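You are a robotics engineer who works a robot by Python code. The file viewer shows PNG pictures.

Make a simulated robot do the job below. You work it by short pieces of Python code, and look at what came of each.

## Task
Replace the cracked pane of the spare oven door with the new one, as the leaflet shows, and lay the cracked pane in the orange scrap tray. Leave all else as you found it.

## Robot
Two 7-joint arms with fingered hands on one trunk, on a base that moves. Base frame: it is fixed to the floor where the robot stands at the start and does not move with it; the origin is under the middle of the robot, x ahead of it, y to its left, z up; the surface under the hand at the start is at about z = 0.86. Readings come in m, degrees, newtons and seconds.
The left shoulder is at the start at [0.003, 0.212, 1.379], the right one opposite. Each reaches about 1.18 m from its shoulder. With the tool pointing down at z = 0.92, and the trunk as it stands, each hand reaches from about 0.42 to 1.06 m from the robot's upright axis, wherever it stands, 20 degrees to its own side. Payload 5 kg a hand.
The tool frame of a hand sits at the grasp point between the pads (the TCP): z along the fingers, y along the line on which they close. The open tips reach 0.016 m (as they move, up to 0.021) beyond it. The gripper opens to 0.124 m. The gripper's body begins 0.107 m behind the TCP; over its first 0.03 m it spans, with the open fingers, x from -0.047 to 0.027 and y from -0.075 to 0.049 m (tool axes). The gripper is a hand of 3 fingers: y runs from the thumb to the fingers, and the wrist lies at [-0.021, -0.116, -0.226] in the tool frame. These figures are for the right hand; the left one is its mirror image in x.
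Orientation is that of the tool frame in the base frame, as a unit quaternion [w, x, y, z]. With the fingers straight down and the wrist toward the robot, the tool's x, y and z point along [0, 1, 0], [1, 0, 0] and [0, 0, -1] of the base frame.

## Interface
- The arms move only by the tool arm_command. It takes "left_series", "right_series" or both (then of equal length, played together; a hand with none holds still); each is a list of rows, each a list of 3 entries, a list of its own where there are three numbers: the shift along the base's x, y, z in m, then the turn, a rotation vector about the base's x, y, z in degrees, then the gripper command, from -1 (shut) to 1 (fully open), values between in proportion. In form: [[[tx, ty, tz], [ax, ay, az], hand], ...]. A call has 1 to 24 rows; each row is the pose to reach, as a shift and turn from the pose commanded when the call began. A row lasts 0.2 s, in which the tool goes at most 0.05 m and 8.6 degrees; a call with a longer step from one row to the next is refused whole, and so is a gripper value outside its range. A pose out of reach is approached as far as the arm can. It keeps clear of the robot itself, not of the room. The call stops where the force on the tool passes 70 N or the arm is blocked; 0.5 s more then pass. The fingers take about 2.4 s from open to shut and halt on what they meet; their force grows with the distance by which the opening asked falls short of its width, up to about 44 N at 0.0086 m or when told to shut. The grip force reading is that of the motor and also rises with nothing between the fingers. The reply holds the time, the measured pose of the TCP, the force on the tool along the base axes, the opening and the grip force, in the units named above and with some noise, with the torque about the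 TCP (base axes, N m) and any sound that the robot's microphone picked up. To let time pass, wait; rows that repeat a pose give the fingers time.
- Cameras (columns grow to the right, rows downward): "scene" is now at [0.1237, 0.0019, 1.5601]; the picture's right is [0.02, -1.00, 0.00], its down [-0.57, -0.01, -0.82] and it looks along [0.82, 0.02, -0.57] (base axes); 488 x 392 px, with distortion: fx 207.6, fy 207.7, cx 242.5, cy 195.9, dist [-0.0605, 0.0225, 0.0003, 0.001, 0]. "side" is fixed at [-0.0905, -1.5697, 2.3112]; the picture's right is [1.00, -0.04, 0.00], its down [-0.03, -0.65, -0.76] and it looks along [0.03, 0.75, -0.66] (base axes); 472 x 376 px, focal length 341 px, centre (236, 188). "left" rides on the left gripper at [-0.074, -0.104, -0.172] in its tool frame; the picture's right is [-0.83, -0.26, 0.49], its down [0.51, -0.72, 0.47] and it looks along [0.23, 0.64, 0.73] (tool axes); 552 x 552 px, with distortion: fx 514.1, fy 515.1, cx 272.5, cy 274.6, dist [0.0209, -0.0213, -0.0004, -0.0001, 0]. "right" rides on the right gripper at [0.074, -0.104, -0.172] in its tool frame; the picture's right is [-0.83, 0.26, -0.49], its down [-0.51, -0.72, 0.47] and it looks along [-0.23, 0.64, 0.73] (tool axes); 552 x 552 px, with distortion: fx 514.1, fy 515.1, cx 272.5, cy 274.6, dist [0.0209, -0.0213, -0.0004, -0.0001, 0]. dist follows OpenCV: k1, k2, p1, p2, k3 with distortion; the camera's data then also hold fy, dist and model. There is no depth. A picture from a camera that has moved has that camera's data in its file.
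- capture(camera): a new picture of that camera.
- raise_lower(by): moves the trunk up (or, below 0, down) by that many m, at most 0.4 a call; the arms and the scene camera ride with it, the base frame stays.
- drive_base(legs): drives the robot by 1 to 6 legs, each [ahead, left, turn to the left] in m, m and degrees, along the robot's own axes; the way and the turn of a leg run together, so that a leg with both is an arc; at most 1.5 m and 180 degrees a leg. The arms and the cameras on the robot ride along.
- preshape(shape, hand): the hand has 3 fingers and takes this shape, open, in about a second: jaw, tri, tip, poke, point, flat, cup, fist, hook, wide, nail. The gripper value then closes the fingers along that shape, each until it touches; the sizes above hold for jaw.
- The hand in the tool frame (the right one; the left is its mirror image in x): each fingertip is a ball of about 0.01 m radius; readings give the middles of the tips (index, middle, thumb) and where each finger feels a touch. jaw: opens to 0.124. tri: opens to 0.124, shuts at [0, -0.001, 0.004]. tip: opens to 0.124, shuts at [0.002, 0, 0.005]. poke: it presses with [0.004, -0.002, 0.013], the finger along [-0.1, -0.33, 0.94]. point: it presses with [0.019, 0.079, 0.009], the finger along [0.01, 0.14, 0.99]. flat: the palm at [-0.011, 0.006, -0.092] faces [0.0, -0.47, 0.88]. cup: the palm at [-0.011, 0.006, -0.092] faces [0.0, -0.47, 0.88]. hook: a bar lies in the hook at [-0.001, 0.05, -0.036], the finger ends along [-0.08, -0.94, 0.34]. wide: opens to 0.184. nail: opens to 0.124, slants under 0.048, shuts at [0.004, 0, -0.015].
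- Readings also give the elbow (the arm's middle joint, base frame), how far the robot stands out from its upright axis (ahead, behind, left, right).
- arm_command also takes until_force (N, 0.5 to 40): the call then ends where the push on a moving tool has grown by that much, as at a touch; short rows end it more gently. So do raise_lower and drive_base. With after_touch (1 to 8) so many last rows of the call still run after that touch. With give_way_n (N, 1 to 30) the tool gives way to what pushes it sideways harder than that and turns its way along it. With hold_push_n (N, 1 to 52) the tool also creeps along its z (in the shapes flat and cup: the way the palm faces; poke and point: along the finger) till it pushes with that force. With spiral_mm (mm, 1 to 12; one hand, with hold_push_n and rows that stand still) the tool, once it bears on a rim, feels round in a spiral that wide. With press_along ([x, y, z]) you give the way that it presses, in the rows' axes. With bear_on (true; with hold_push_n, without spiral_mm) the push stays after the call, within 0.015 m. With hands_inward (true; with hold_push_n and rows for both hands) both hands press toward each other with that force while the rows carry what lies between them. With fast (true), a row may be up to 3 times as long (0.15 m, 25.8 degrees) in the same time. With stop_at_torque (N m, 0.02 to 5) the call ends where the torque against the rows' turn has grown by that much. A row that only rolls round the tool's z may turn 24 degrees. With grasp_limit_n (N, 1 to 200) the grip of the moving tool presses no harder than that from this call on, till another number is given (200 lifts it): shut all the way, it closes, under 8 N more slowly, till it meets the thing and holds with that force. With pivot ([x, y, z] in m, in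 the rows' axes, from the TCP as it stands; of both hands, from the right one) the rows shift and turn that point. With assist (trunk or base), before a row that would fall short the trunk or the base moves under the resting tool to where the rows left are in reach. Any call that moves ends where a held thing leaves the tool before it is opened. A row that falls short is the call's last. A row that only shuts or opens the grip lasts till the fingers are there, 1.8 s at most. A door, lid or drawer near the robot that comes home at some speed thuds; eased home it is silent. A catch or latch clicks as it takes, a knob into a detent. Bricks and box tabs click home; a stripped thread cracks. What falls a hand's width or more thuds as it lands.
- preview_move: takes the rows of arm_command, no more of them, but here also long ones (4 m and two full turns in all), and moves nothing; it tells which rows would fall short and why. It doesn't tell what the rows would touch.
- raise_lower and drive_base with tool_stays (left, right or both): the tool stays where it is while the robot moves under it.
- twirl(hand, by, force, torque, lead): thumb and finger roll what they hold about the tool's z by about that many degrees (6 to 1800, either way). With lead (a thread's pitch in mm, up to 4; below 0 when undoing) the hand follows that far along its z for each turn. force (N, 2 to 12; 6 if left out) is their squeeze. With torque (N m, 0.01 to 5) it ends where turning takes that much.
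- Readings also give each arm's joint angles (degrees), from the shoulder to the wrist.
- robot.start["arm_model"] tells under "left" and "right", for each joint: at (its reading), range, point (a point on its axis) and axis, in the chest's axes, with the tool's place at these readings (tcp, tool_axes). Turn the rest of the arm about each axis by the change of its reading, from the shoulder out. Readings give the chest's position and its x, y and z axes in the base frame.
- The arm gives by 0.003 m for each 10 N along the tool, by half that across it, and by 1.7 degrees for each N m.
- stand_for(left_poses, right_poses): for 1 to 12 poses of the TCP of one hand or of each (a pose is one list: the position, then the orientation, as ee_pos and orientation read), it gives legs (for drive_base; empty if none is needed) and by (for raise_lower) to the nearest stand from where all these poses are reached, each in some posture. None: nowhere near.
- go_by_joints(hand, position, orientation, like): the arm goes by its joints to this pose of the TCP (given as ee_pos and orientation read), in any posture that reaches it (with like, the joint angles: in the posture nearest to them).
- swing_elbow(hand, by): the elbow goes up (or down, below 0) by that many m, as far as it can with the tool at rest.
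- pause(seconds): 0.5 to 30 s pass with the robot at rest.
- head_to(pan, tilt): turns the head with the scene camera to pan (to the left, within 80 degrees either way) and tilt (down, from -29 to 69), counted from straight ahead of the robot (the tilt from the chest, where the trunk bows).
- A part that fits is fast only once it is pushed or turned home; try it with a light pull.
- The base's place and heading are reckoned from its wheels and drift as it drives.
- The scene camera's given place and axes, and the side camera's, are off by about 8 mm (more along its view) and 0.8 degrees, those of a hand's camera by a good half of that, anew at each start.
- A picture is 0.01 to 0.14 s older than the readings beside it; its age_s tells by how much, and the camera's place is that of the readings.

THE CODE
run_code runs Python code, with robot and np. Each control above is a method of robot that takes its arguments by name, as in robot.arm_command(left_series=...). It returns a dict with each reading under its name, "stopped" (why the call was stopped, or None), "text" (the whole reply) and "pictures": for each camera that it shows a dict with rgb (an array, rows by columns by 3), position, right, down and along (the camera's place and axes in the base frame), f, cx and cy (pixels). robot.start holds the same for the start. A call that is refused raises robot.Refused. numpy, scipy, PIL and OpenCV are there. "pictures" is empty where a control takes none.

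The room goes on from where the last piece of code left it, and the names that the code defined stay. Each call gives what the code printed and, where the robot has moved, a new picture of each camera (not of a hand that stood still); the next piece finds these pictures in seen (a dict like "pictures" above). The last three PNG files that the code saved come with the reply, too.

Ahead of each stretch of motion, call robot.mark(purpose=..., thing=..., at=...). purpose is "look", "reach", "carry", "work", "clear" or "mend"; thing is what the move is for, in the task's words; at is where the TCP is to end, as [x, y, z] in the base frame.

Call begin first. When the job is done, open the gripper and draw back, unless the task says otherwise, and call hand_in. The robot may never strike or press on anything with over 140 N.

Request:
begin()

```text
The code runs in /workdir/runs/start0.
clock: 0.0
left_ee_pos: [0.6138, 0.3823, 1.1234]
left_orientation: [-0.001, 0.707, 0.707, 0.0]
left_force: [-0.6, -1.0, -0.6]
left_wrist_torque: [0.02, 0.0, 0.01]
left_grip_width: 0.1236
left_gripper_force: 0.1
left_shape: jaw
left_fingertips: [[-0.0089, 0.0711, 0.0039], [0.0165, 0.0707, 0.0047], [-0.0008, -0.072, 0.0016]]
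left_joint angles: [32.4, 53.6, -10.6, 118.6, 47.7, -88.9, 28.8]
left_elbow: [0.1603, 0.5929, 1.1334]
right_ee_pos: [0.7521, -0.1467, 1.0929]
right_orientation: [0.001, 0.707, 0.707, 0.001]
right_force: [-1.0, 0.5, -0.5]
right_wrist_torque: [-0.03, 0.0, -0.02]
right_grip_width: 0.1237
right_gripper_force: 0.1
right_shape: jaw
right_fingertips: [[0.0084, 0.0714, 0.0048], [-0.0156, 0.0708, 0.0052], [0.0002, -0.0721, 0.0021]]
right_joint angles: [54.7, 29.3, -37.1, 101.5, 29.9, -92.1, 37.9]
right_elbow: [0.3398, -0.427, 1.111]
trunk travel left (down, up): [-0.563, 0.0]
robot x, y, heading: [0.0015, -0.0025, 0.2]
stands out: [0.848, 0.26, 0.69, 0.521]
chest position: [-0.0171, -0.001, 1.3805]
chest axes: [[0.9931, 0.0, -0.1172], [0.0, 1.0, 0.0], [0.1172, 0.0, 0.9931]]
head pan, tilt: [1.1, 34.8]
at 0 s; pictures: scene, right, left, side
```

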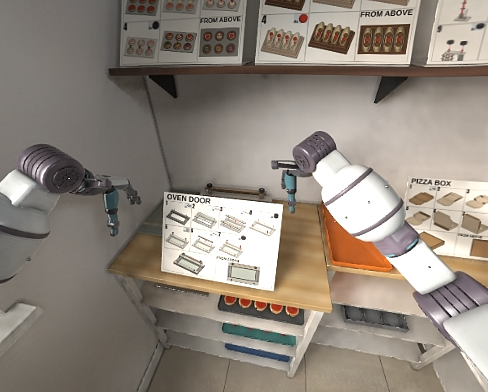

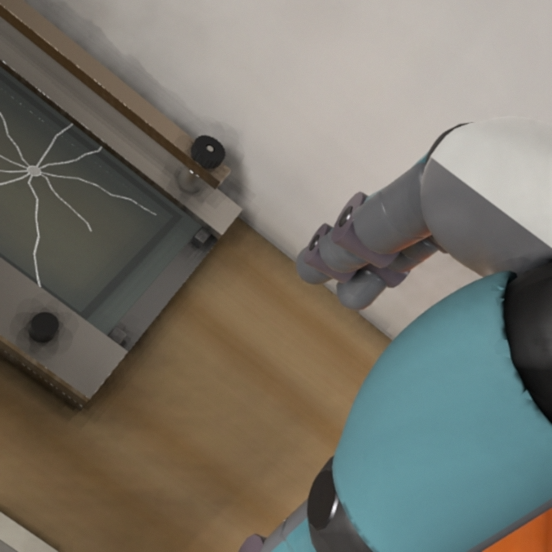

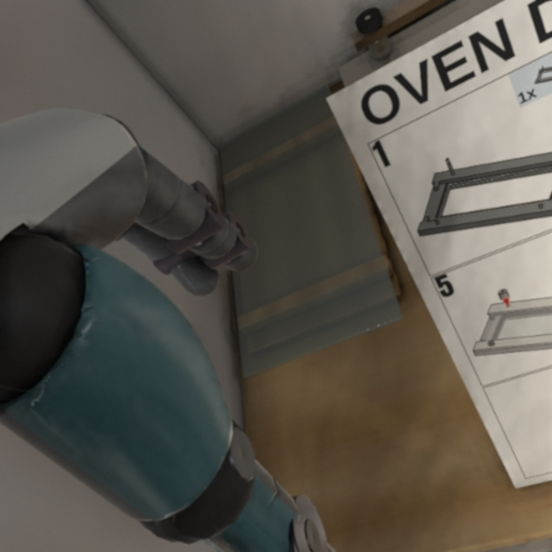

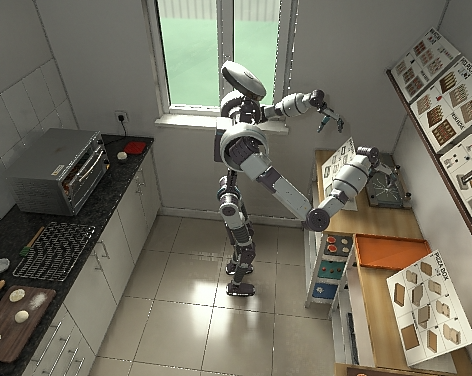

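```python
from PIL import Image
import cv2, json
print(robot.start.keys())
P=robot.start['pictures']
for k,v in P.items():
    print(k,{a:(b if a!='rgb' else b.shape) for a,b in v.items()})
print(robot.start['arm_model'])
def crop(img,x0,y0,x1,y1,s,name):
    im=Image.fromarray(img[y0:y1,x0:x1]).resize(((x1-x0)*s,(y1-y0)*s),Image.BICUBIC); im.save(name)
crop(P['scene']['rgb'],150,175,300,300,7,'a.png')
crop(P['side']['rgb'],300,120,440,290,6,'b.png')
crop(P['left']['rgb'],200,0,552,552,2,'c.png')
```

```text
dict_keys(['stopped', 'text', 'clock', 'left_ee_pos', 'left_orientation', 'left_force', 'left_wrist_torque', 'left_grip_width', 'left_gripper_force', 'left_shape', 'left_fingertips', 'left_joint angles', 'left_elbow', 'right_ee_pos', 'right_orientation', 'right_force', 'right_wrist_torque', 'right_grip_width', 'right_gripper_force', 'right_shape', 'right_fingertips', 'right_joint angles', 'right_elbow', 'trunk travel left (down, up)', 'robot x, y, heading', 'stands out', 'chest position', 'chest axes', 'head pan, tilt', 'pictures', 'arm_model'])
scene {'position': array([0.1237, 0.0019, 1.5601]), 'right': array([ 0.0187, -0.9998,  0.    ]), 'down': array([-0.571 , -0.0107, -0.8209]), 'along': array([ 0.8207,  0.0154, -0.5711]), 'f': 207.6, 'cx': 242.5, 'cy': 195.9, 'fy': 207.7, 'dist': array([-0.0605,  0.0225,  0.0003,  0.001 ,  0.    ]), 'model': 'radial', 'age_s': 0.02, 'rgb': (392, 488, 3)}
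right {'position': array([ 0.6479, -0.0747,  1.2643]), 'right': array([ 0.261 , -0.8305,  0.4921]), 'down': array([-0.723 , -0.5059, -0.4703]), 'along': array([ 0.6397, -0.233 , -0.7325]), 'f': 514.1, 'cx': 272.5, 'cy': 274.6, 'fy': 515.1, 'dist': array([ 0.0209, -0.0213, -0.0004, -0.0001,  0.    ]), 'model': 'radial', 'age_s': 0.046, 'rgb': (552, 552, 3)}
left {'position': array([0.5103, 0.309 , 1.2936]), 'right': array([-0.2605, -0.8302, -0.4928]), 'down': array([-0.7214,  0.5066, -0.4721]), 'along': array([ 0.6417,  0.2325, -0.7308]), 'f': 514.1, 'cx': 272.5, 'cy': 274.6, 'fy': 515.1, 'dist': array([ 0.0209, -0.0213, -0.0004, -0.0001,  0.    ]), 'model': 'radial', 'age_s': 0.032, 'rgb': (552, 552, 3)}
side {'position': array([-0.0905, -1.5697,  2.3112]), 'right': array([ 0.999 , -0.0442,  0.    ]), 'down': array([-0.0289, -0.6543, -0.7557]), 'along': array([ 0.0334,  0.7549, -0.655 ]), 'f': 340.7, 'cx': 236.0, 'cy': 188.0, 'age_s': 0.081, 'rgb': (376, 472, 3)}
{'left': {'at': [32.42, 53.64, -10.65, 118.61, 47.74, -88.93, 28.83], 'range': [[-66.0, 170.0], [-23.0, 147.0], [-147.0, 147.0], [2.0, 144.0], [-164.0, 164.0], [-115.0, 115.0], [-172.0, 172.0]], 'point': [[0.02, 0.1279, 0.0], [0.02, 0.2117, 0.0], [0.0656, 0.3273, -0.0718], [0.2047, 0.5931, -0.225], [0.3217, 0.5485, -0.1502], [0.5157, 0.4038, 0.0275], [0.5537, 0.4038, -0.0122]], 'axis': [[0.0, -1.0, 0.0], [0.8441, 0.0, 0.5362], [-0.3179, -0.8053, 0.5004], [0.2684, -0.5826, -0.7672], [-0.6461, 0.4818, -0.5919], [-0.3483, -0.8762, -0.333], [-0.6911, 0.0, 0.7228]], 'slides': [False, False, False, False, False, False, False], 'tcp': [0.6571, 0.3824, -0.1829], 'tool_axes': [[-0.0002, 1.0, -0.0003], [0.9931, 0.0003, 0.117], [0.117, -0.0003, -0.9931]]}, 'right': {'at': [54.73, 29.26, -37.11, 101.48, 29.89, -92.1, 37.88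], 'range': [[-66.0, 170.0], [-23.0, 147.0], [-147.0, 147.0], [2.0, 144.0], [-164.0, 164.0], [-115.0, 115.0], [-172.0, 172.0]], 'point': [[0.02, -0.128, 0.0], [0.02, -0.2117, 0.0], [0.1222, -0.2819, -0.0723], [0.3859, -0.4266, -0.2237], [0.4931, -0.3534, -0.1573], [0.6569, -0.1693, 0.0143], [0.6949, -0.1693, -0.0254]], 'axis': [[0.0, -1.0, 0.0], [-0.5774, 0.0, -0.8165], [0.7123, -0.4887, -0.5037], [0.0302, -0.6957, 0.7177], [0.5454, 0.6132, 0.5714], [0.4436, -0.7896, 0.4239], [0.6907, -0.0002, -0.7231]], 'slides': [False, False, False, False, False, False, False], 'tcp': [0.7982, -0.148, -0.1961], 'tool_axes': [[0.0006, 1.0, 0.0003], [0.9932, -0.0006, 0.1165], [0.1165, 0.0002, -0.9932]]}}
at 0 s; pictures: a.png, b.png, c.png
```

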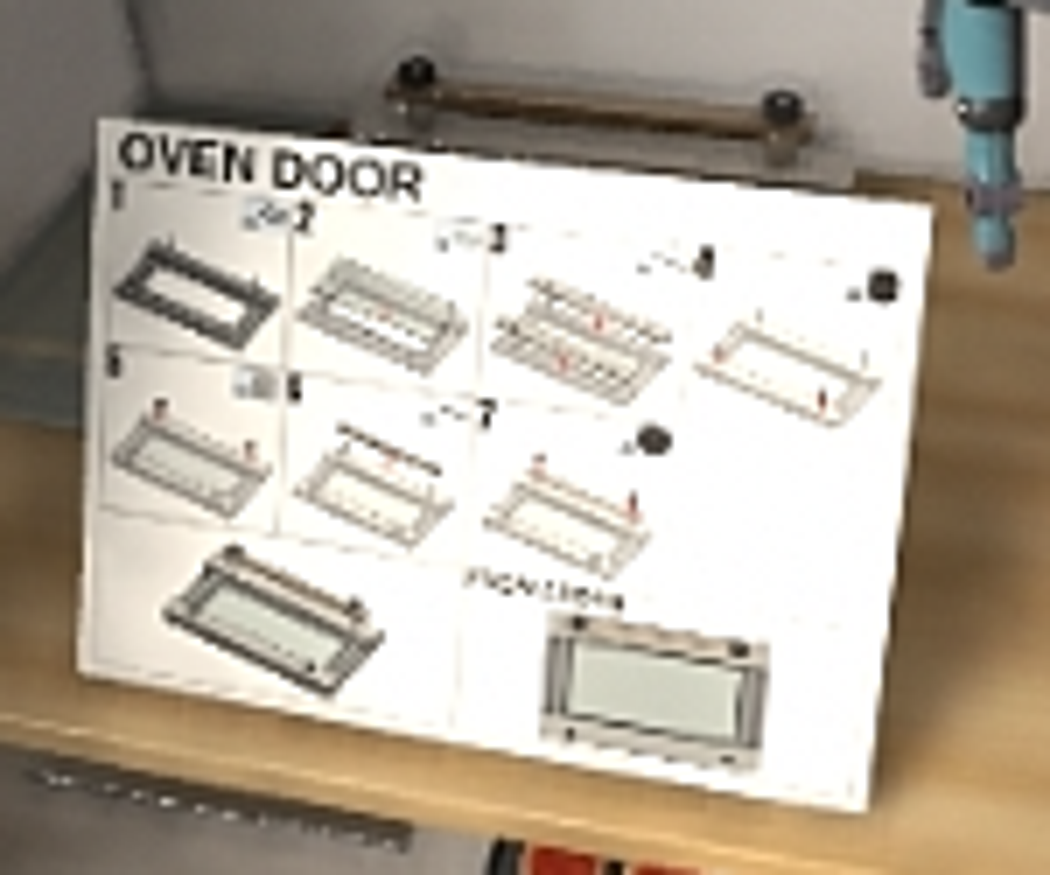

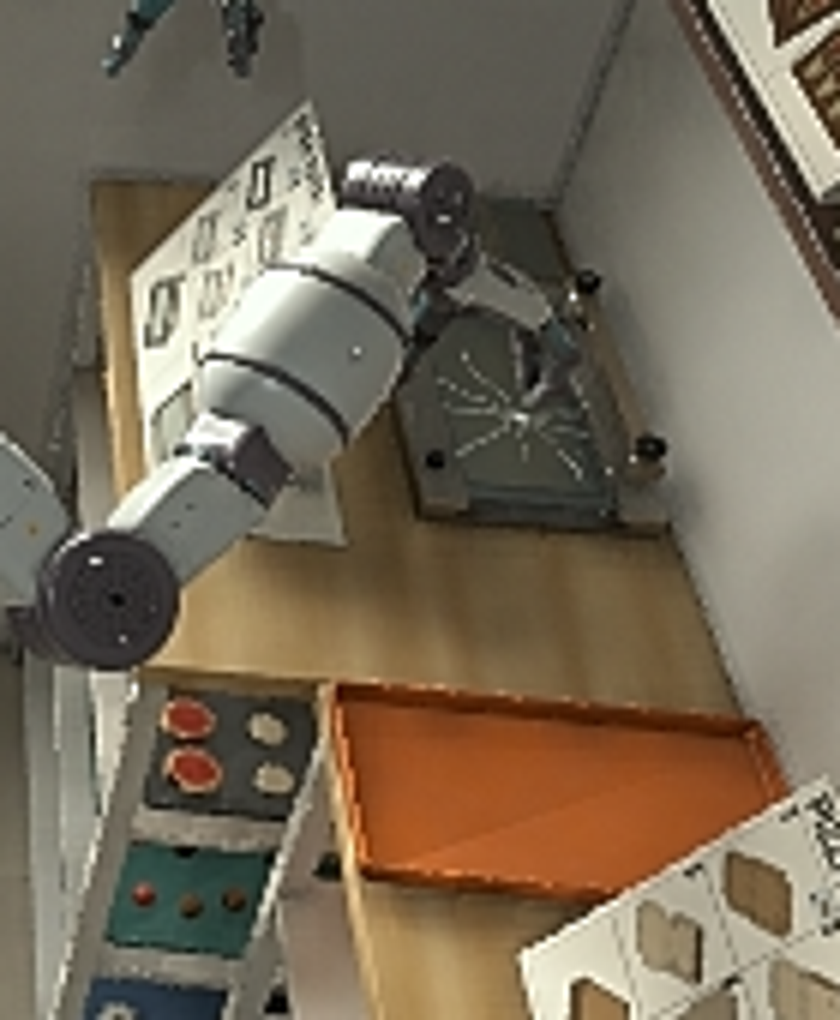

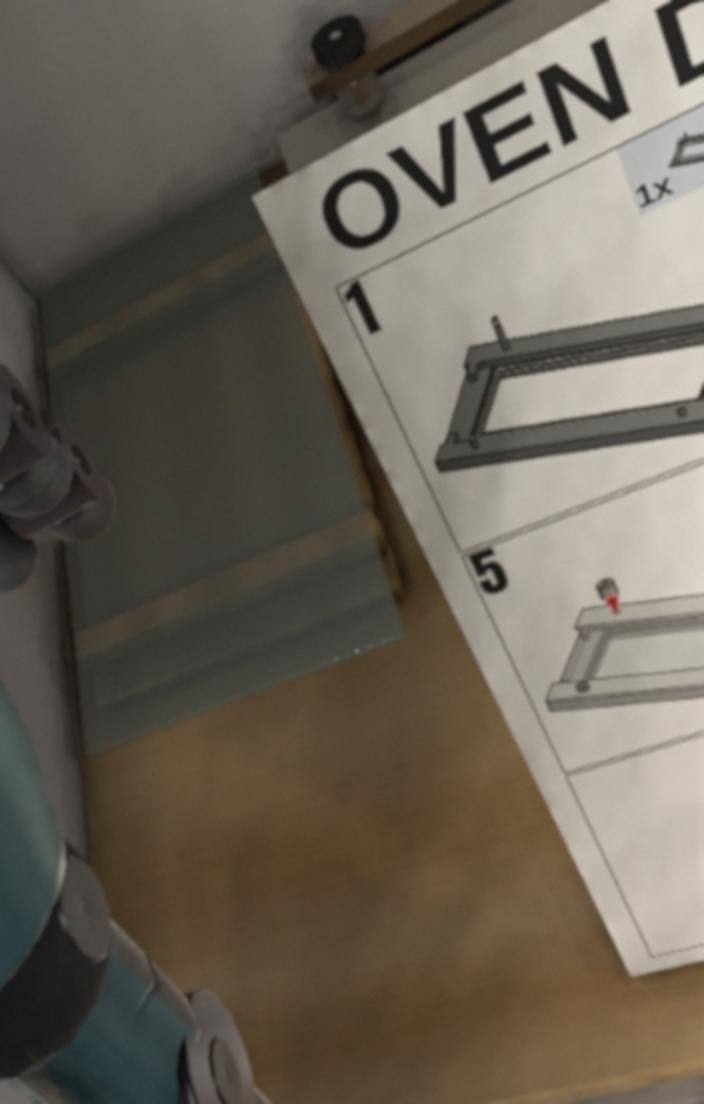

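```python
from scipy.spatial.transform import Rotation as R
np.set_printoptions(precision=4,suppress=True,linewidth=160)
def Kd(c):
    K=np.array([[c['f'],0,c['cx']],[0,c.get('fy',c['f']),c['cy']],[0,0,1.]])
    return K,np.array(c.get('dist',np.zeros(5)),float)
def Rc(c):
    M=np.array([c['right'],c['down'],c['along']]).T
    u,s,vt=np.linalg.svd(M); return u@vt
def ray(c,u,v):
    K,d=Kd(c)
    p=cv2.undistortPoints(np.array([[[u,v]]],float),K,d)[0,0]
    r=Rc(c)@np.array([p[0],p[1],1]); return np.array(c['position']),r/np.linalg.norm(r)
def onz(c,u,v,z):
    o,r=ray(c,u,v); return o+r*(z-o[2])/r[2]
def proj(c,X):
    K,d=Kd(c); X=np.atleast_2d(np.array(X,float))
    Y=(X-c['position'])@Rc(c)
    return cv2.projectPoints(Y,np.zeros(3),np.zeros(3),K,d)[0][:,0]
def tri(*obs):
    A=np.zeros((3,3));b=np.zeros(3);rs=[]
    for c,u,v in obs:
        o,r=ray(c,u,v);M=np.eye(3)-np.outer(r,r);A+=M;b+=M@o;rs.append((o,M))
    X=np.linalg.solve(A,b); return X,[round(float(np.linalg.norm(M@(X-o))),4) for o,M in rs]
S,SD,L0,R0=P['scene'],P['side'],P['left'],P['right']
print('right nut',tri((S,150+782/7,175+104/7),(R0,208,150),(SD,300+651/6,120+447/6)))
print('left nut',tri((S,150+416/7,175+72/7),(L0,369,19),(SD,300+587/6,120+281/6)))
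print('front screw',tri((R0,43,325),(SD,300+435/6,120+458/6)))
print('leaf TL',tri((S,150+99/7,175+118/7),(L0,327,98),(SD,300+310/6,120+101/6)))
print('leaf BL',tri((S,150+79/7,175+672/7),(L0,516,488)))
print('leaf BR',onz(S,150+868/7,175+810/7,.86))
for n,uv in dict(tabFL=(107,268),tabFR=(332,311),tabBR=(318,204)).items(): print(n,onz(S,*uv,.86))
for n,uv in dict(tFL=(92,182),tFR=(140,668),tBL=(555,205),tBR=(740,715),tr1=(335,688),tr2=(760,722),tr3=(362,875),dFR=(420,518),dBR=(668,530)).items(): print(n,onz(SD,300+uv[0]/6,120+uv[1]/6,.86))
for uv in [(244,378),(401,318),(220,150)]: print('pane',onz(L0,*uv,.875))
for uv in [(82,408),(241,212),(390,343)]: print('door',onz(R0,*uv,.86))
crop(R0['rgb'],0,0,300,430,3,'a.png')
crop(S['rgb'],80,140,488,392,3,'b.png')
```

```text
right nut (array([ 1.0239, -0.0829,  0.9472]), [0.0217, 0.0092, 0.0154])
left nut (array([1.0811, 0.2011, 0.9401]), [0.0187, 0.0041, 0.0184])
front screw (array([ 0.8238, -0.0419,  0.8839]), [0.0029, 0.0029])
leaf TL (array([0.7538, 0.3015, 1.1188]), [0.0159, 0.001, 0.0149])
leaf BL (array([0.592 , 0.3241, 0.8789]), [0.0037, 0.0037])
leaf BR [ 0.5359 -0.1034  0.86  ]
tabFL [0.6131 0.5559 0.86  ]
tabFR [ 0.4645 -0.2896  0.86  ]
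tabBR [ 1.0581 -0.4055  0.86  ]
tFL [0.5932 0.5051 0.86  ]
tFR [ 0.4617 -0.2937  0.86  ]
tBL [1.1486 0.4313 0.86  ]
tBR [ 1.0018 -0.3755  0.86  ]
tr1 [ 0.6381 -0.3265  0.86  ]
tr2 [ 1.0163 -0.3845  0.86  ]
tr3 [ 0.5958 -0.5363  0.86  ]
dFR [ 0.7957 -0.1045  0.86  ]
dBR [ 1.0409 -0.1328  0.86  ]
pane [0.7785 0.5083 0.875 ]
pane [0.752  0.3408 0.875 ]
pane [1.1327 0.4529 0.875 ]
door [ 0.7871 -0.0969  0.86  ]
door [ 1.0556 -0.1439  0.86  ]
door [ 1.0052 -0.3648  0.86  ]
at 0 s; pictures: a.png, b.png
```

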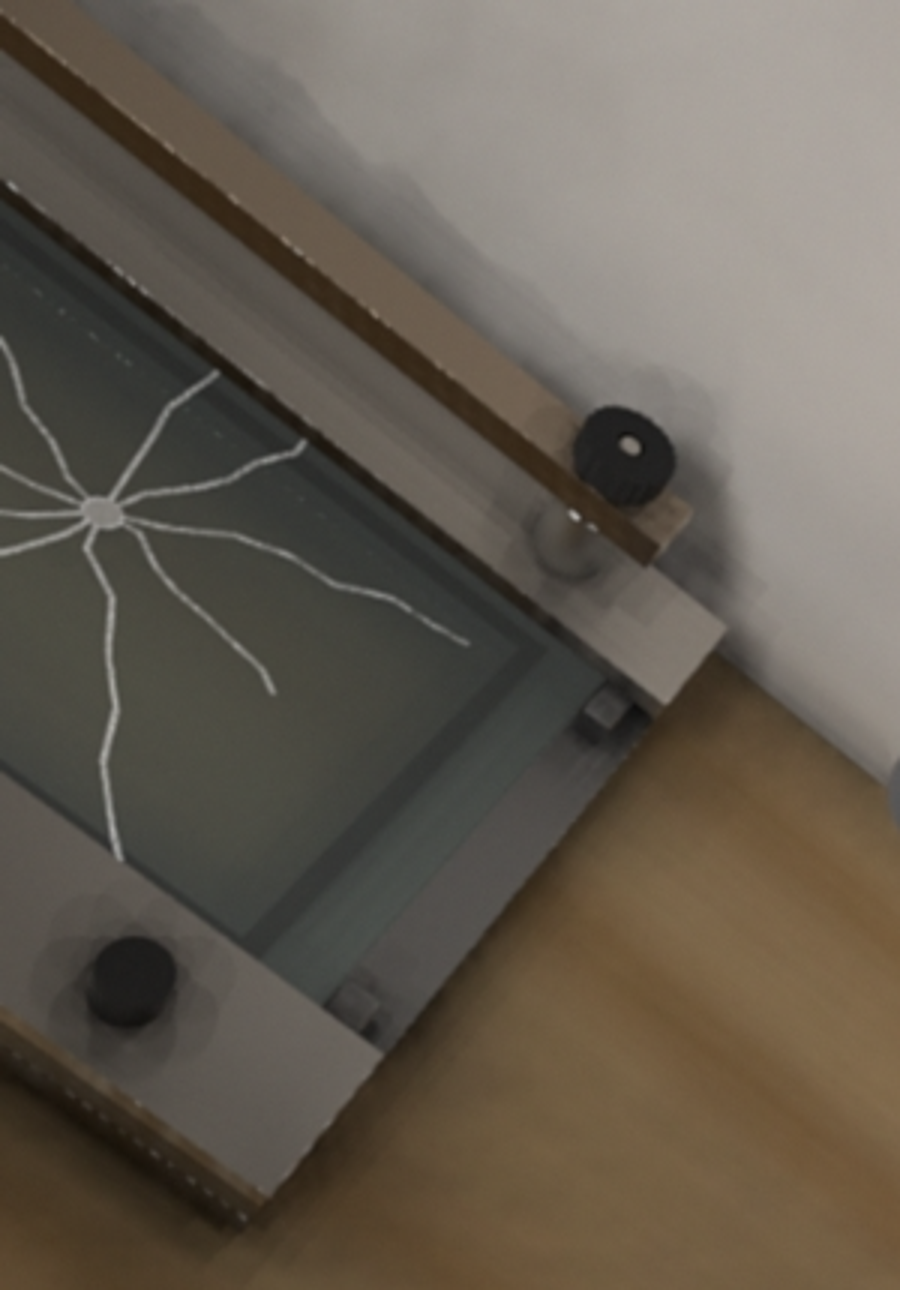

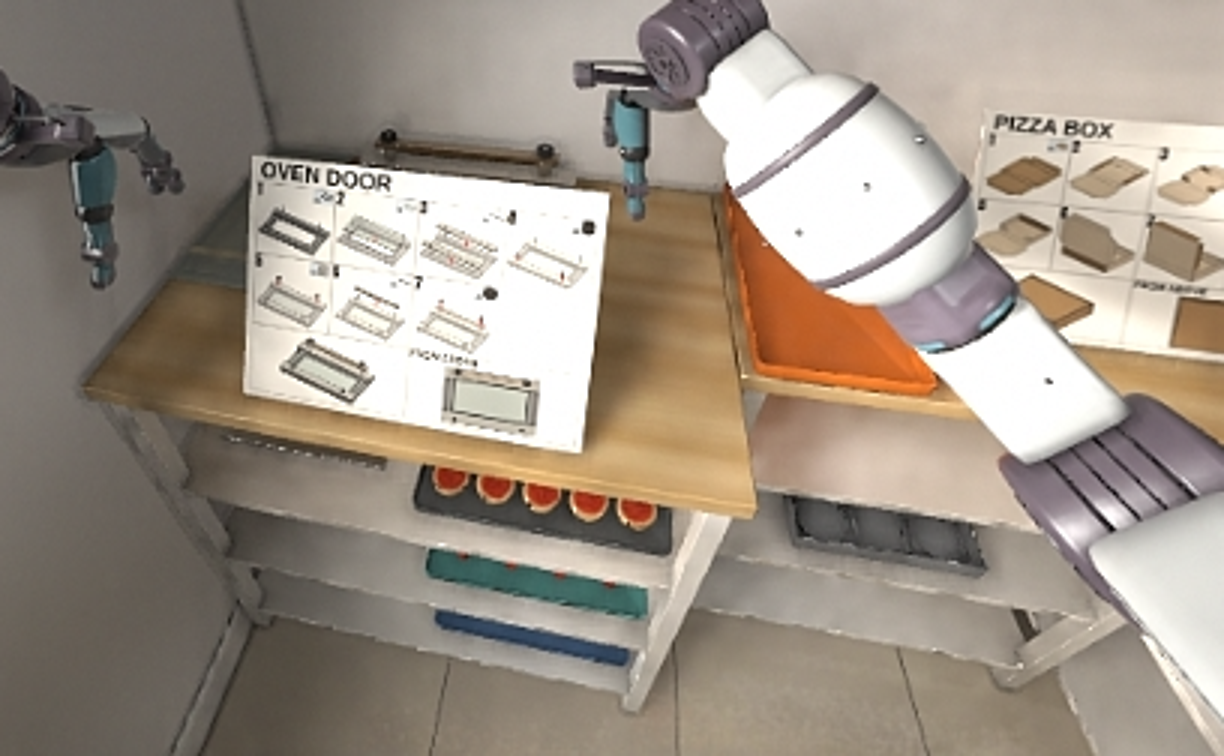

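```python
TH=np.radians(-10)
U=np.array([np.cos(TH),np.sin(TH),0]);V=np.array([-np.sin(TH),np.cos(TH),0]);Z=np.array([0,0,1.])
TB=np.array([U,V,Z]).T
def toT(p): return np.array(p)@TB
def toB(p): return np.array(p)@TB.T
crop(SD['rgb'],130,0,472,330,3,'a.png')
crop(S['rgb'],0,0,300,392,3,'b.png')
for uv in [(160,214),(215,217),(303,222)]: print('floor/wall side',toT(onz(SD,*uv,0)))
for uv in [(160,344),(143,388)]: print('floor/wall scene',toT(onz(S,*uv,0)))
print('shelf corner',toT(tri((S,109,69),(SD,387,72))[0]),tri((S,109,69),(SD,387,72))[1])
AM=robot.start['arm_model']
def fk(side,q,chest_p,chest_ax):
    m=AM[side]; Rm=np.eye(3); t=np.zeros(3); pts=[];axs=[]
    for i in range(7):
        p=np.array(m['point'][i]);a=np.array(m['axis'][i]);a=a/np.linalg.norm(a)
        pts.append(Rm@p+t);axs.append(Rm@a)
        Ri=R.from_rotvec(a*np.radians(q[i]-m['at'][i])).as_matrix()
        t=Rm@(p-Ri@p)+t; Rm=Rm@Ri
    tcp=Rm@np.array(m['tcp'])+t; T=Rm@np.array(m['tool_axes']).T
    C=np.array(chest_ax).T; cp=np.array(chest_p)
    return C@tcp+cp, C@T, np.array(pts)@C.T+cp, np.array(axs)@C.T
st=robot.start
for s in ('left','right'):
    tcp,T,pts,axs=fk(s,st[s+'_joint angles'],st['chest position'],st['chest axes'])
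    print(s,tcp,st[s+'_ee_pos']);print(T);print(toT(pts)); print((pts-tcp)@T); print(axs@T)
```

```text
floor/wall side [-0.8313  0.6136  0.    ]
floor/wall side [-0.3052  0.6426  0.    ]
floor/wall side [0.5166 0.6852 0.    ]
floor/wall scene [0.538 0.661 0.   ]
floor/wall scene [0.3155 0.6458 0.    ]
shelf corner [0.8293 0.6082 1.5014] [0.0293, 0.0293]
left [0.6143 0.3815 1.122 ] [0.6138, 0.3823, 1.1234]
[[-0.0003  1.      0.0008]
 [ 1.      0.0004 -0.0006]
 [-0.0005  0.0008 -1.    ]]
[[-0.0193  0.1255  1.3782]
 [-0.0339  0.208   1.3782]
 [-0.0176  0.3282  1.3014]
 [ 0.0546  0.6107  1.1328]
 [ 0.1854  0.5885  1.1934]
 [ 0.4208  0.4833  1.3474]
 [ 0.4534  0.4891  1.3035]]
[[-0.2545 -0.6114 -0.2566]
 [-0.1707 -0.6114 -0.2566]
 [-0.0551 -0.5745 -0.1799]
 [ 0.2106 -0.4543 -0.0113]
 [ 0.166  -0.3294 -0.0718]
 [ 0.0214 -0.1158 -0.2255]
 [ 0.0214 -0.0827 -0.1816]]
[[-1.     -0.0004  0.0006]
 [-0.0005  0.9016 -0.4325]
 [-0.8051 -0.257  -0.5345]
 [-0.5829  0.1761  0.7932]
 [ 0.4817 -0.7113  0.5118]
 [-0.8763 -0.3848  0.2899]
 [-0.0001 -0.6017 -0.7986]]
right [ 0.7524 -0.1494  1.092 ] [0.7521, -0.1467, 1.0929]
[[ 0.0012  1.     -0.001 ]
 [ 1.     -0.0012  0.0002]
 [ 0.0002 -0.001  -1.    ]]
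[[ 0.0251 -0.1266  1.3782]
 [ 0.0397 -0.209   1.3782]
 [ 0.1434 -0.2621  1.2944]
 [ 0.4088 -0.3624  1.113 ]
 [ 0.5087 -0.2705  1.1664]
 [ 0.6568 -0.0575  1.3175]
 [ 0.6894 -0.0517  1.2736]]
[[ 0.0196 -0.75   -0.2854]
 [-0.0641 -0.7499 -0.2855]
 [-0.1343 -0.6568 -0.2018]
 [-0.279  -0.4125 -0.0207]
 [-0.2057 -0.2983 -0.0742]
 [-0.0213 -0.1158 -0.2254]
 [-0.0213 -0.0827 -0.1816]]
[[-1.      0.0012 -0.0002]
 [-0.001  -0.6687  0.7435]
 [-0.4887  0.649   0.5831]
 [-0.6952  0.1141 -0.7097]
 [ 0.614   0.6077 -0.5037]
 [-0.789   0.4907 -0.3697]
 [-0.      0.6018  0.7987]]
at 0 s; pictures: a.png, b.png
```

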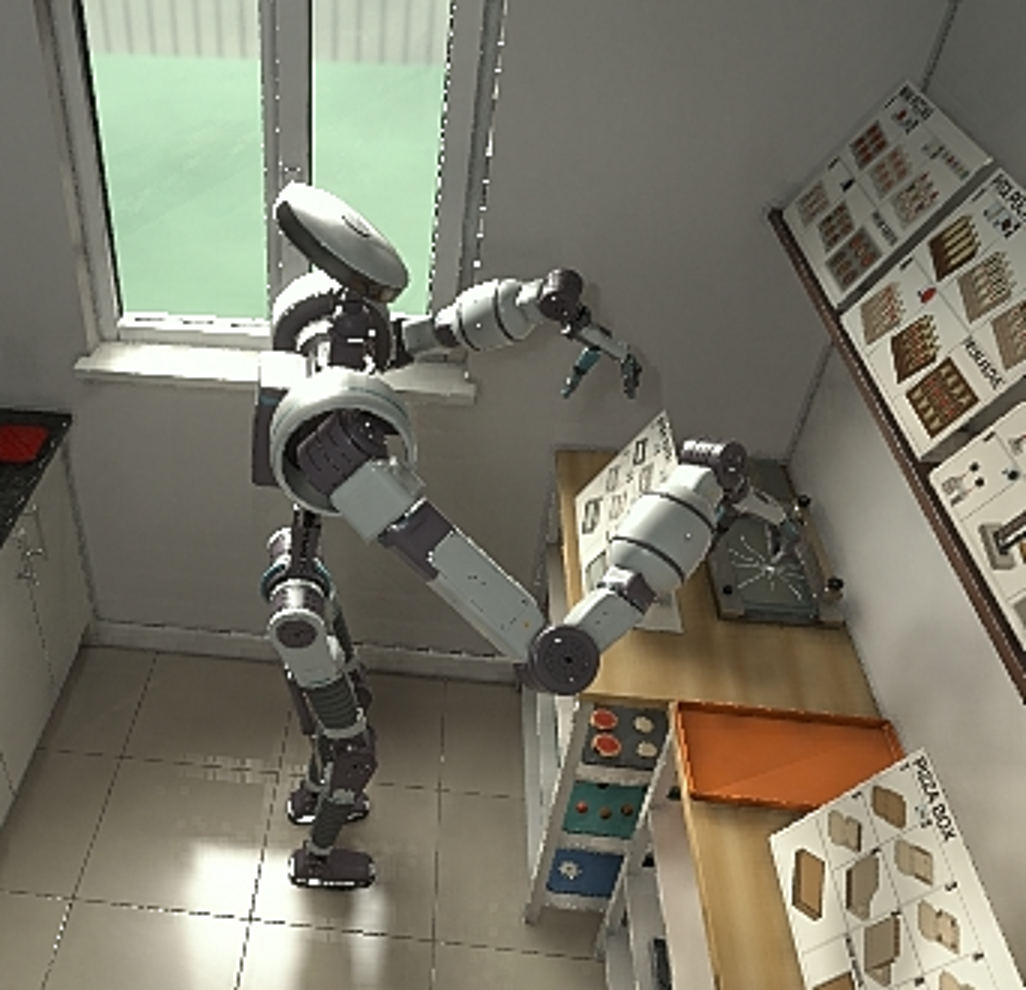

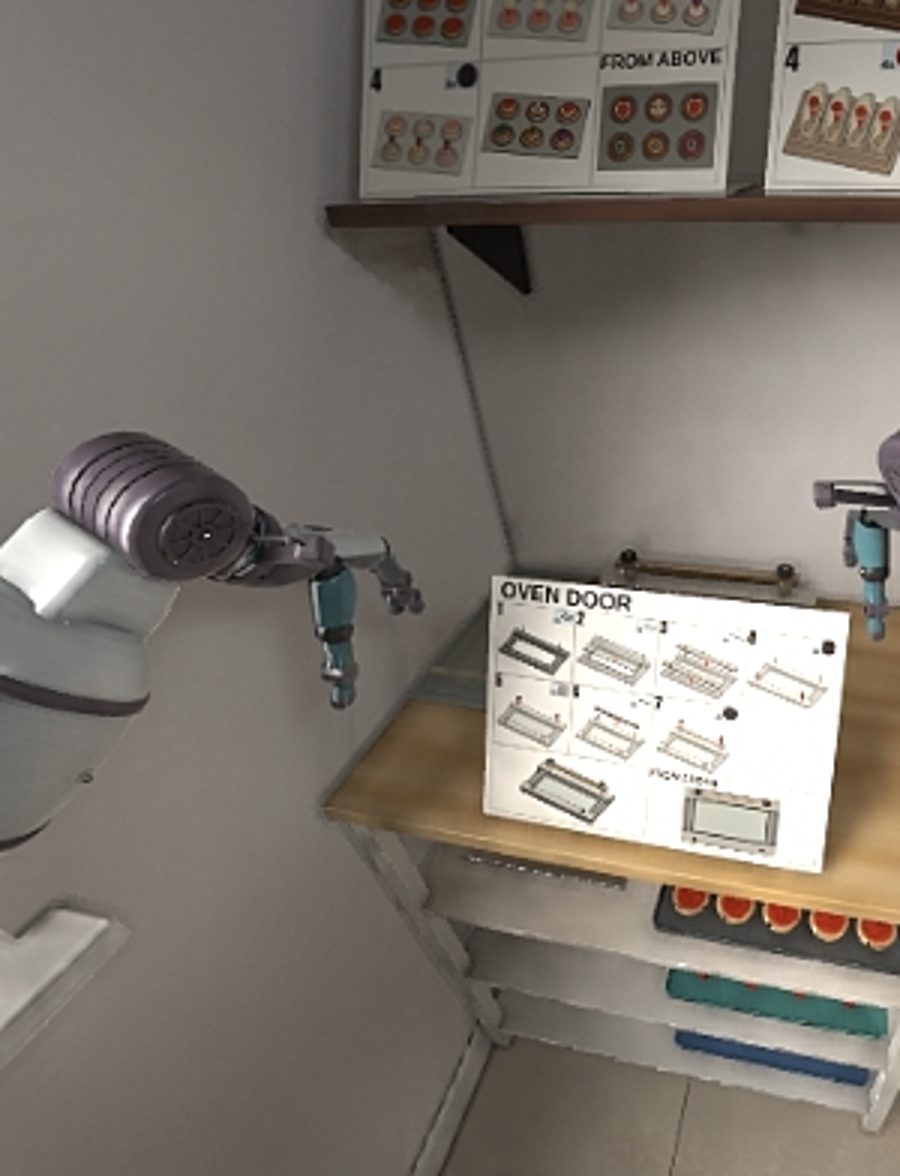

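```python
def enh(img,x0,y0,x1,y1,s,name,g=0.7,lo=1,hi=99.5):
    a=img[y0:y1,x0:x1].astype(float); l,h=np.percentile(a,lo),np.percentile(a,hi)
    a=np.clip((a-l)/(h-l),0,1)**g*255
    Image.fromarray(a.astype(np.uint8)).resize((int((x1-x0)*s),int((y1-y0)*s)),Image.BICUBIC).save(name)
enh(L0['rgb'],190,70,420,440,3,'a.png',hi=85)
from scipy.optimize import least_squares
def Rtool(psi,pitch=0,roll=0):
    "tool axes in base: y at psi from table u; pitch: about tool x; roll: about tool y (deg)"
    y=np.cos(np.radians(psi))*U+np.sin(np.radians(psi))*V; z=-Z; x=np.cross(y,z)
    return np.array([x,y,z]).T@R.from_euler('XY',[pitch,roll],degrees=True).as_matrix()
def q2R(q): return R.from_quat([q[1],q[2],q[3],q[0]]).as_matrix()
def R2q(M):
    q=R.from_matrix(M).as_quat(); return [float(q[3]),float(q[0]),float(q[1]),float(q[2])]
def ik(side,p,Rt,q0,cp,ca,elbow=None,w=0.02):
    rg=np.array(AM[side]['range'])
    def f(q):
        t,T,pts,_=fk(side,q,cp,ca)
        r=[(t-p)*100,R.from_matrix(T@Rt.T).as_rotvec()*30]
        r.append((pts[3]-elbow)*1.0 if elbow is not None else (q-q0)*0.002)
        return np.concatenate(r)
    s=least_squares(f,np.clip(q0,rg[:,0]+1.1,rg[:,1]-1.1),bounds=(rg[:,0]+1,rg[:,1]-1))
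    t,T,pts,_=fk(side,s.x,cp,ca)
    return s.x,np.linalg.norm(t-p),np.degrees(np.linalg.norm(R.from_matrix(T@Rt.T).as_rotvec())),pts
CAMT={'right':(np.array([0.074,-0.104,-0.172]),np.array([[-0.83,0.26,-0.49],[-0.51,-0.72,0.47],[-0.23,0.64,0.73]]).T),
      'left':(np.array([-0.074,-0.104,-0.172]),np.array([[-0.83,-0.26,0.49],[0.51,-0.72,0.47],[0.23,0.64,0.73]]).T)}
def vcam(side,p,Rt):
    c=dict(P[side]);o,M=CAMT[side];M=Rt@M
    c.update(position=p+Rt@o,right=M[:,0],down=M[:,1],along=M[:,2]);return c
leaf=toB([[.69,.43,1.12],[.69,0,1.12],[.535,0,.865],[.535,.43,.865]])
door=toB([[1.045,.42,.88],[1.045,.04,.88],[.79,.04,.88],[.79,.42,.88],[1.05,.635,.88],[.68,.635,.88]])
cp,ca=st['chest position'],st['chest axes']
for pt,psi,pi in [((.40,.27,1.22),0,0),((.42,.22,1.24),15,10),((.42,.25,1.22),0,10),((.45,.22,1.28),20,15)]:
    p=toB(pt);Rt=Rtool(psi,pi);print(pt,psi,pi,toT(Rt[:,2]),proj(vcam('left',p,Rt),leaf).round().tolist())
    q,e,er,pts=ik('left',p,Rt,np.array(st['left_joint angles']),cp,ca);print(q.round(),e,er,toT(pts[3]))
print(robot.preview_move(left_series=[[list(toB((.40,.27,1.22))-st['left_ee_pos']),[0,0,-10],1]]))
```

```text
(0.4, 0.27, 1.22) 0 0 [ 0.  0. -1.] [[106.0, 237.0], [518.0, -51.0], [648.0, 250.0], [275.0, 444.0]]
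[  53.   53.  -26.  143.   63. -107.   52.] 0.015397382510258073 2.4509302149047225 [0.139  0.6166 1.1955]
(0.42, 0.22, 1.24) 15 10 [-0.1677 -0.0449 -0.9848] [[97.0, 174.0], [589.0, -54.0], [632.0, 280.0], [241.0, 377.0]]
[  77.   49.  -50.  139.   70. -114.   80.] 1.1561015478948887e-05 0.0031601708400704714 [0.2255 0.6009 1.2857]
(0.42, 0.25, 1.22) 0 10 [-0.1736  0.     -0.9848] [[51.0, 225.0], [487.0, -92.0], [599.0, 219.0], [241.0, 415.0]]
[  59.   47.  -32.  139.   66. -114.   56.] 7.1579429646472205e-06 0.0016156618920624452 [0.191  0.5912 1.197 ]
(0.45, 0.22, 1.28) 20 15 [-0.2432 -0.0885 -0.9659] [[121.0, 174.0], [634.0, 2.0], [629.0, 306.0], [248.0, 364.0]]
[  87.   47.  -56.  130.   78. -114.   84.] 1.0351603518463984e-05 0.003135254835134583 [0.2472 0.5947 1.3376]
{'stopped': None, 'text': 'left hand would fall short: row 1 (row 1: joint 4 at its end (1 is at the shoulder); short by 0.032 m and 1.0 degrees; the last pose is in reach with the trunk moved by -0.2 m; with assist the robot looks for a place from which the rows are in reach)\nleft fingertips at the last pose, as now bent (base frame): [[0.51, 0.175, 1.215], [0.514, 0.2, 1.214], [0.37, 0.209, 1.217]]', 'left hand would fall short': 'row 1 (row 1: joint 4 at its end (1 is at the shoulder); short by 0.032 m and 1.0 degrees; the last pose is in reach with the trunk moved by -0.2 m; with assist the robot looks for a place from which the rows are in reach)', 'left fingertips at the last pose, as now bent (base frame)': [[0.51, 0.175, 1.215], [0.514, 0.2, 1.214], [0.37, 0.209, 1.217]], 'pictures': {}}
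at 0 s; pictures: scene, side, a.png
```

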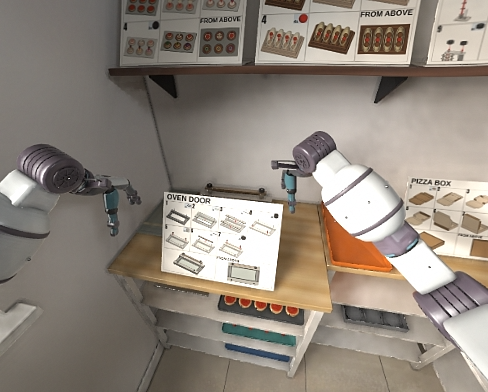

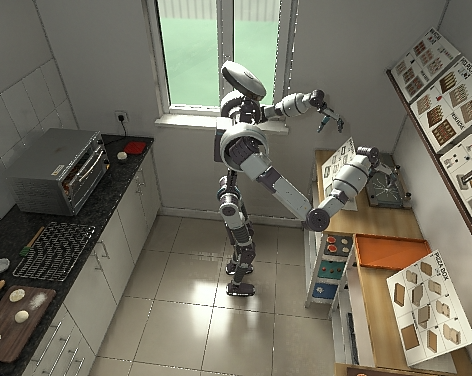

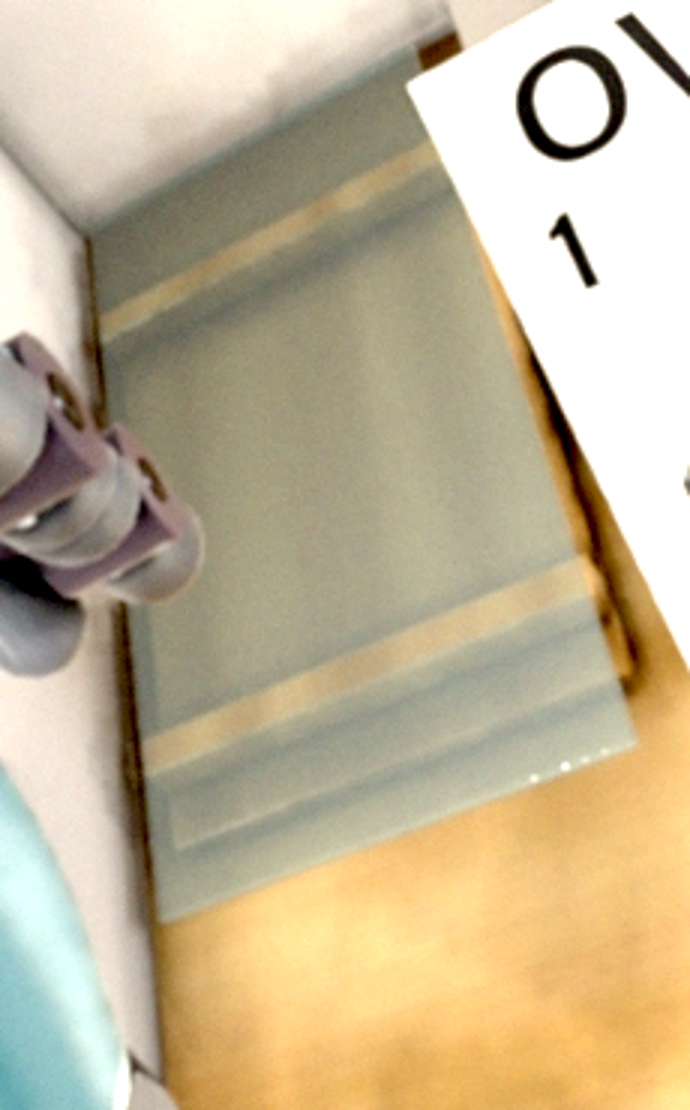

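```python
def leafpt(a,b): # a from left 0..1, b from top 0..1
    return leaf[0]+(leaf[1]-leaf[0])*a+(leaf[3]-leaf[0])*b
steps=[leafpt(a,b) for b in (.25,.52) for a in (.14,.38,.62,.86)]+[leafpt(.25,.83),leafpt(.75,.83)]
pl=np.array(st['left_ee_pos']);Rl=q2R(st['left_orientation'])
for du,dv,dz in [(0,-.15,0),(-.1,-.15,0),(-.15,-.17,0.05),(-.15,-.17,0.1),(-.17,-.2,0.12)]:
    print(du,dv,dz,proj(vcam('left',pl+du*U+dv*V+dz*Z,Rl),steps).round().astype(int).tolist())
def onv(c,u,v,vv):
    o,r=ray(c,u,v);o=toT(o);r=toT(r);return o+r*(vv-o[1])/r[1]
print('jamb',onv(SD,286.7,93,.65),onv(SD,130+470/3,385/3,.62))
for uv in [(244,378),(220,150),(248,440)]: print('left wall line',toT(onz(L0,*uv,.86)))
for z in (.875,.89,.9,.91): print(z,[toT(onz(L0,*uv,z)) for uv in [(244,377),(402,319),(220,149),(329,85)]])
print(tri((L0,244,377),(S,137,232)),toT(tri((L0,244,377),(S,137,232))[0]))
```

```text
0 -0.15 0 [[249, 273], [397, 206], [585, 122], [820, 18], [305, 366], [448, 315], [626, 252], [844, 172], [421, 442], [769, 345]]
-0.1 -0.15 0 [[237, 169], [360, 103], [511, 23], [693, -73], [286, 256], [406, 203], [550, 138], [724, 61], [387, 325], [674, 220]]
-0.15 -0.17 0.05 [[244, 176], [348, 122], [469, 58], [614, -18], [286, 249], [387, 204], [504, 151], [643, 88], [372, 308], [609, 218]]
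-0.15 -0.17 0.1 [[271, 207], [369, 159], [482, 104], [615, 39], [309, 274], [404, 234], [513, 187], [641, 133], [389, 328], [610, 248]]
-0.17 -0.2 0.12 [[254, 216], [343, 172], [445, 122], [565, 64], [290, 278], [377, 241], [477, 198], [592, 149], [365, 329], [567, 255]]
jamb [0.2431 0.65   1.2766] [0.2684 0.62   1.019 ]
left wall line [0.6866 0.6445 0.86  ]
left wall line [1.0579 0.6517 0.86  ]
left wall line [0.621 0.646 0.86 ]
0.875 [array([0.6794, 0.6357, 0.875 ]), array([0.68  , 0.4656, 0.875 ]), array([1.0389, 0.6426, 0.875 ]), array([1.0458, 0.4673, 0.875 ])]
0.89 [array([0.6712, 0.627 , 0.89  ]), array([0.6718, 0.463 , 0.89  ]), array([1.0178, 0.6337, 0.89  ]), array([1.0245, 0.4647, 0.89  ])]
0.9 [array([0.6657, 0.6212, 0.9   ]), array([0.6662, 0.4613, 0.9   ]), array([1.0037, 0.6277, 0.9   ]), array([1.0102, 0.4629, 0.9   ])]
0.91 [array([0.6602, 0.6154, 0.91  ]), array([0.6607, 0.4595, 0.91  ]), array([0.9896, 0.6217, 0.91  ]), array([0.9959, 0.4611, 0.91  ])]
(array([0.7549, 0.4817, 0.9195]), [0.0065, 0.0065]) [0.6598 0.6055 0.9195]
at 0 s; pictures: none, as the robot has not moved
```

```python
from scipy.spatial.transform import Slerp
import pickle
ST=dict(robot.start); GR={'left':1.0,'right':1.0}; LOG=[]; PICS={}
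def upd(r,show=True,sides=('left','right')):
    for k,v in r.items():
        if k not in('pictures','text'): ST[k]=v
    ST['stopped']=r.get('stopped'); ST['text']=r.get('text'); LOG.append({k:v for k,v in r.items() if k!='pictures'})
    if show:
        print('t',r.get('clock'),'stopped:',r.get('stopped'),{k:v for k,v in r.items() if ('sound' in k or 'heard' in k or 'short' in k)})
        for s in sides:
            if s+'_ee_pos' in r:
                print(' ',s,'T',toT(r[s+'_ee_pos']),'F',toT(r[s+'_force']).round(1),'w',r[s+'_grip_width'],'gf',r[s+'_gripper_force'],'q',r.get(s+'_joint angles'),'elb',toT(r[s+'_elbow']).round(3) if s+'_elbow' in r else None)
    return r
def cur(s): return np.array(ST[s+'_ee_pos'],float),q2R(ST[s+'_orientation'])
def dense(p0,R0_,g0,wps,blend):
    ps=[p0]+[np.array(w[0],float) for w in wps]; Rs=[R0_];gs=[g0]
    for w in wps:
        Rs.append(Rs[-1] if w[1] is None else w[1]); gs.append(gs[-1] if len(w)<3 or w[2] is None else w[2])
    n=len(ps); sl=Slerp(np.arange(n),R.from_matrix(np.array(Rs))); ts=np.linspace(0,n-1,(n-1)*200+1)
    Pp=np.array([np.interp(ts,np.arange(n),np.array(ps)[:,k]) for k in range(3)]).T
    for i in range(1,n-1):
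        la,lb=np.linalg.norm(ps[i]-ps[i-1]),np.linalg.norm(ps[i+1]-ps[i])
        if min(la,lb)<1e-4 or blend<=0: continue
        fa,fb=min(blend/la,.45),min(blend/lb,.45)
        A=ps[i]+(ps[i-1]-ps[i])*fa;B=ps[i]+(ps[i+1]-ps[i])*fb
        m=(ts>=i-fa)&(ts<=i+fb);t=np.where(ts[m]<i,(ts[m]-(i-fa))/fa*.5,.5+(ts[m]-i)/fb*.5)[:,None]
        Pp[m]=(1-t)**2*A+2*t*(1-t)*ps[i]+t**2*B
    return Pp,sl(ts),np.interp(ts,np.arange(n),gs)
def plan(s,wps,v=0.04,a=7.0,blend=0.04,n=None,start=None,gstep=0.25):
    p0,R0_=cur(s) if start is None else start
    Pp,Rr,G=dense(p0,R0_,GR[s],wps,blend)
    d=np.maximum.reduce([np.linalg.norm(np.diff(Pp,axis=0),axis=1)/v,np.degrees((Rr[1:]*Rr[:-1].inv()).magnitude())/a,np.abs(np.diff(G))/gstep])
    c=np.r_[0,np.cumsum(d)]+np.arange(len(Pp))*1e-9; tot=c[-1]
    N=max(1,int(np.ceil(tot+1.0))) if n is None else n
    w=np.ones(N)
    if N>=3: w[0]=w[-1]=0.5
    f=np.cumsum(w)/w.sum()*tot
    out=[]
    for x in f:
        k=np.interp(x,c,np.arange(len(c)));i=min(int(k),len(c)-2);t=k-i
        out.append((Pp[i]*(1-t)+Pp[i+1]*t,Rr[int(round(k))].as_matrix(),float(G[i]*(1-t)+G[i+1]*t)))
    return out
def torows(poses,p0,R0_):
    return [[[float(x) for x in p-p0],[float(x) for x in np.degrees(R.from_matrix(M@R0_.T).as_rotvec())],float(np.clip(g,-1,1))] for p,M,g in poses]
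def play(pl,show=True,**kw):
    N=len(next(iter(pl.values())));base={s:cur(s) for s in pl};i=0
    nch=int(np.ceil(N/24));sz=int(np.ceil(N/nch))
    while i<N:
        args={s+'_series':torows(pl[s][i:i+sz],*base[s]) for s in pl}
        r=robot.arm_command(**args,**kw)
        for s in pl: base[s]=pl[s][min(i+sz,N)-1][:2];GR[s]=pl[s][min(i+sz,N)-1][2]
        i+=sz
        bad=r['stopped'] or 'short' in r['text']
        upd(r,show and (i>=N or bool(bad)),tuple(pl))
        if bad:
            if 'short' in r['text']: print(r['text'][:600])
            break
    return r
def move(left=None,right=None,v=0.04,a=7.0,blend=0.04,hold=0,show=True,**kw):
    W={k:w for k,w in(('left',left),('right',right)) if w is not None}
    pl={s:plan(s,w,v,a,blend) for s,w in W.items()};N=max(len(x) for x in pl.values())
    pl={s:plan(s,w,v,a,blend,n=N) for s,w in W.items()}
    for s in pl: pl[s]=pl[s]+[pl[s][-1]]*hold
    return play(pl,show,**kw)
def snap(cam,name=None):
    c=robot.capture(camera=cam)['pictures'][cam]; c['st']=dict(ST)
    if name: PICS[name]=c
    return c
def mark(p,t,at): robot.mark(purpose=p,thing=t,at=[float(x) for x in at])
d=-0.17*V
mark('look','leaflet',cur('left')[0]+d)
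r=upd(robot.drive_base(legs=[[float(d[0]),float(d[1]),0]]));print(r['text'])
```

```text
t 2.3 stopped: None {}
  left T [0.5419 0.3099 1.1223] F [0.4 0.8 0.1] w 0.1236 gf 0.0 q [32.4, 53.6, -10.6, 118.6, 47.7, -88.9, 28.8] elb [0.061 0.443 1.133]
  right T [ 0.7675 -0.1887  1.0933] F [ 0.2 -0.3  0.6] w 0.1237 gf 0.0 q [54.7, 29.2, -37.1, 101.5, 29.9, -92.1, 37.9] elb [ 0.408 -0.533  1.114]
clock: 2.3
left_ee_pos: [0.5875, 0.2111, 1.1223]
left_orientation: [0.001, 0.709, 0.705, -0.001]
left_force: [0.5, 0.7, 0.1]
left_wrist_torque: [-0.06, 0.0, 0.01]
left_grip_width: 0.1236
left_gripper_force: 0.0
left_shape: jaw
left_fingertips: [[-0.0089, 0.0711, 0.0039], [0.0165, 0.0707, 0.0047], [-0.0008, -0.072, 0.0016]]
left_joint angles: [32.4, 53.6, -10.6, 118.6, 47.7, -88.9, 28.8]
left_elbow: [0.1369, 0.4256, 1.1334]
right_ee_pos: [0.7231, -0.3191, 1.0933]
right_orientation: [0.0, 0.709, 0.705, 0.0]
right_force: [0.2, -0.3, 0.6]
right_wrist_torque: [-0.02, -0.03, 0.0]
right_grip_width: 0.1237
right_gripper_force: 0.0
right_shape: jaw
right_fingertips: [[0.0084, 0.0714, 0.0048], [-0.0156, 0.0708, 0.0052], [0.0002, -0.0721, 0.0021]]
right_joint angles: [54.7, 29.2, -37.1, 101.5, 29.9, -92.1, 37.9]
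right_elbow: [0.3094, -0.5957, 1.114]
trunk travel left (down, up): [-0.563, 0.0]
robot x, y, heading: [-0.0307, -0.1688, -0.5]
stands out: [0.848, 0.26, 0.691, 0.52]
chest position: [-0.046, -0.169, 1.3814]
chest axes: [[0.9931, -0.0048, -0.1172], [0.0047, 1.0, -0.0011], [0.1172, 0.0006, 0.9931]]
head pan, tilt: [1.1, 34.8]
at 2 s; pictures: scene, right, left, side
```

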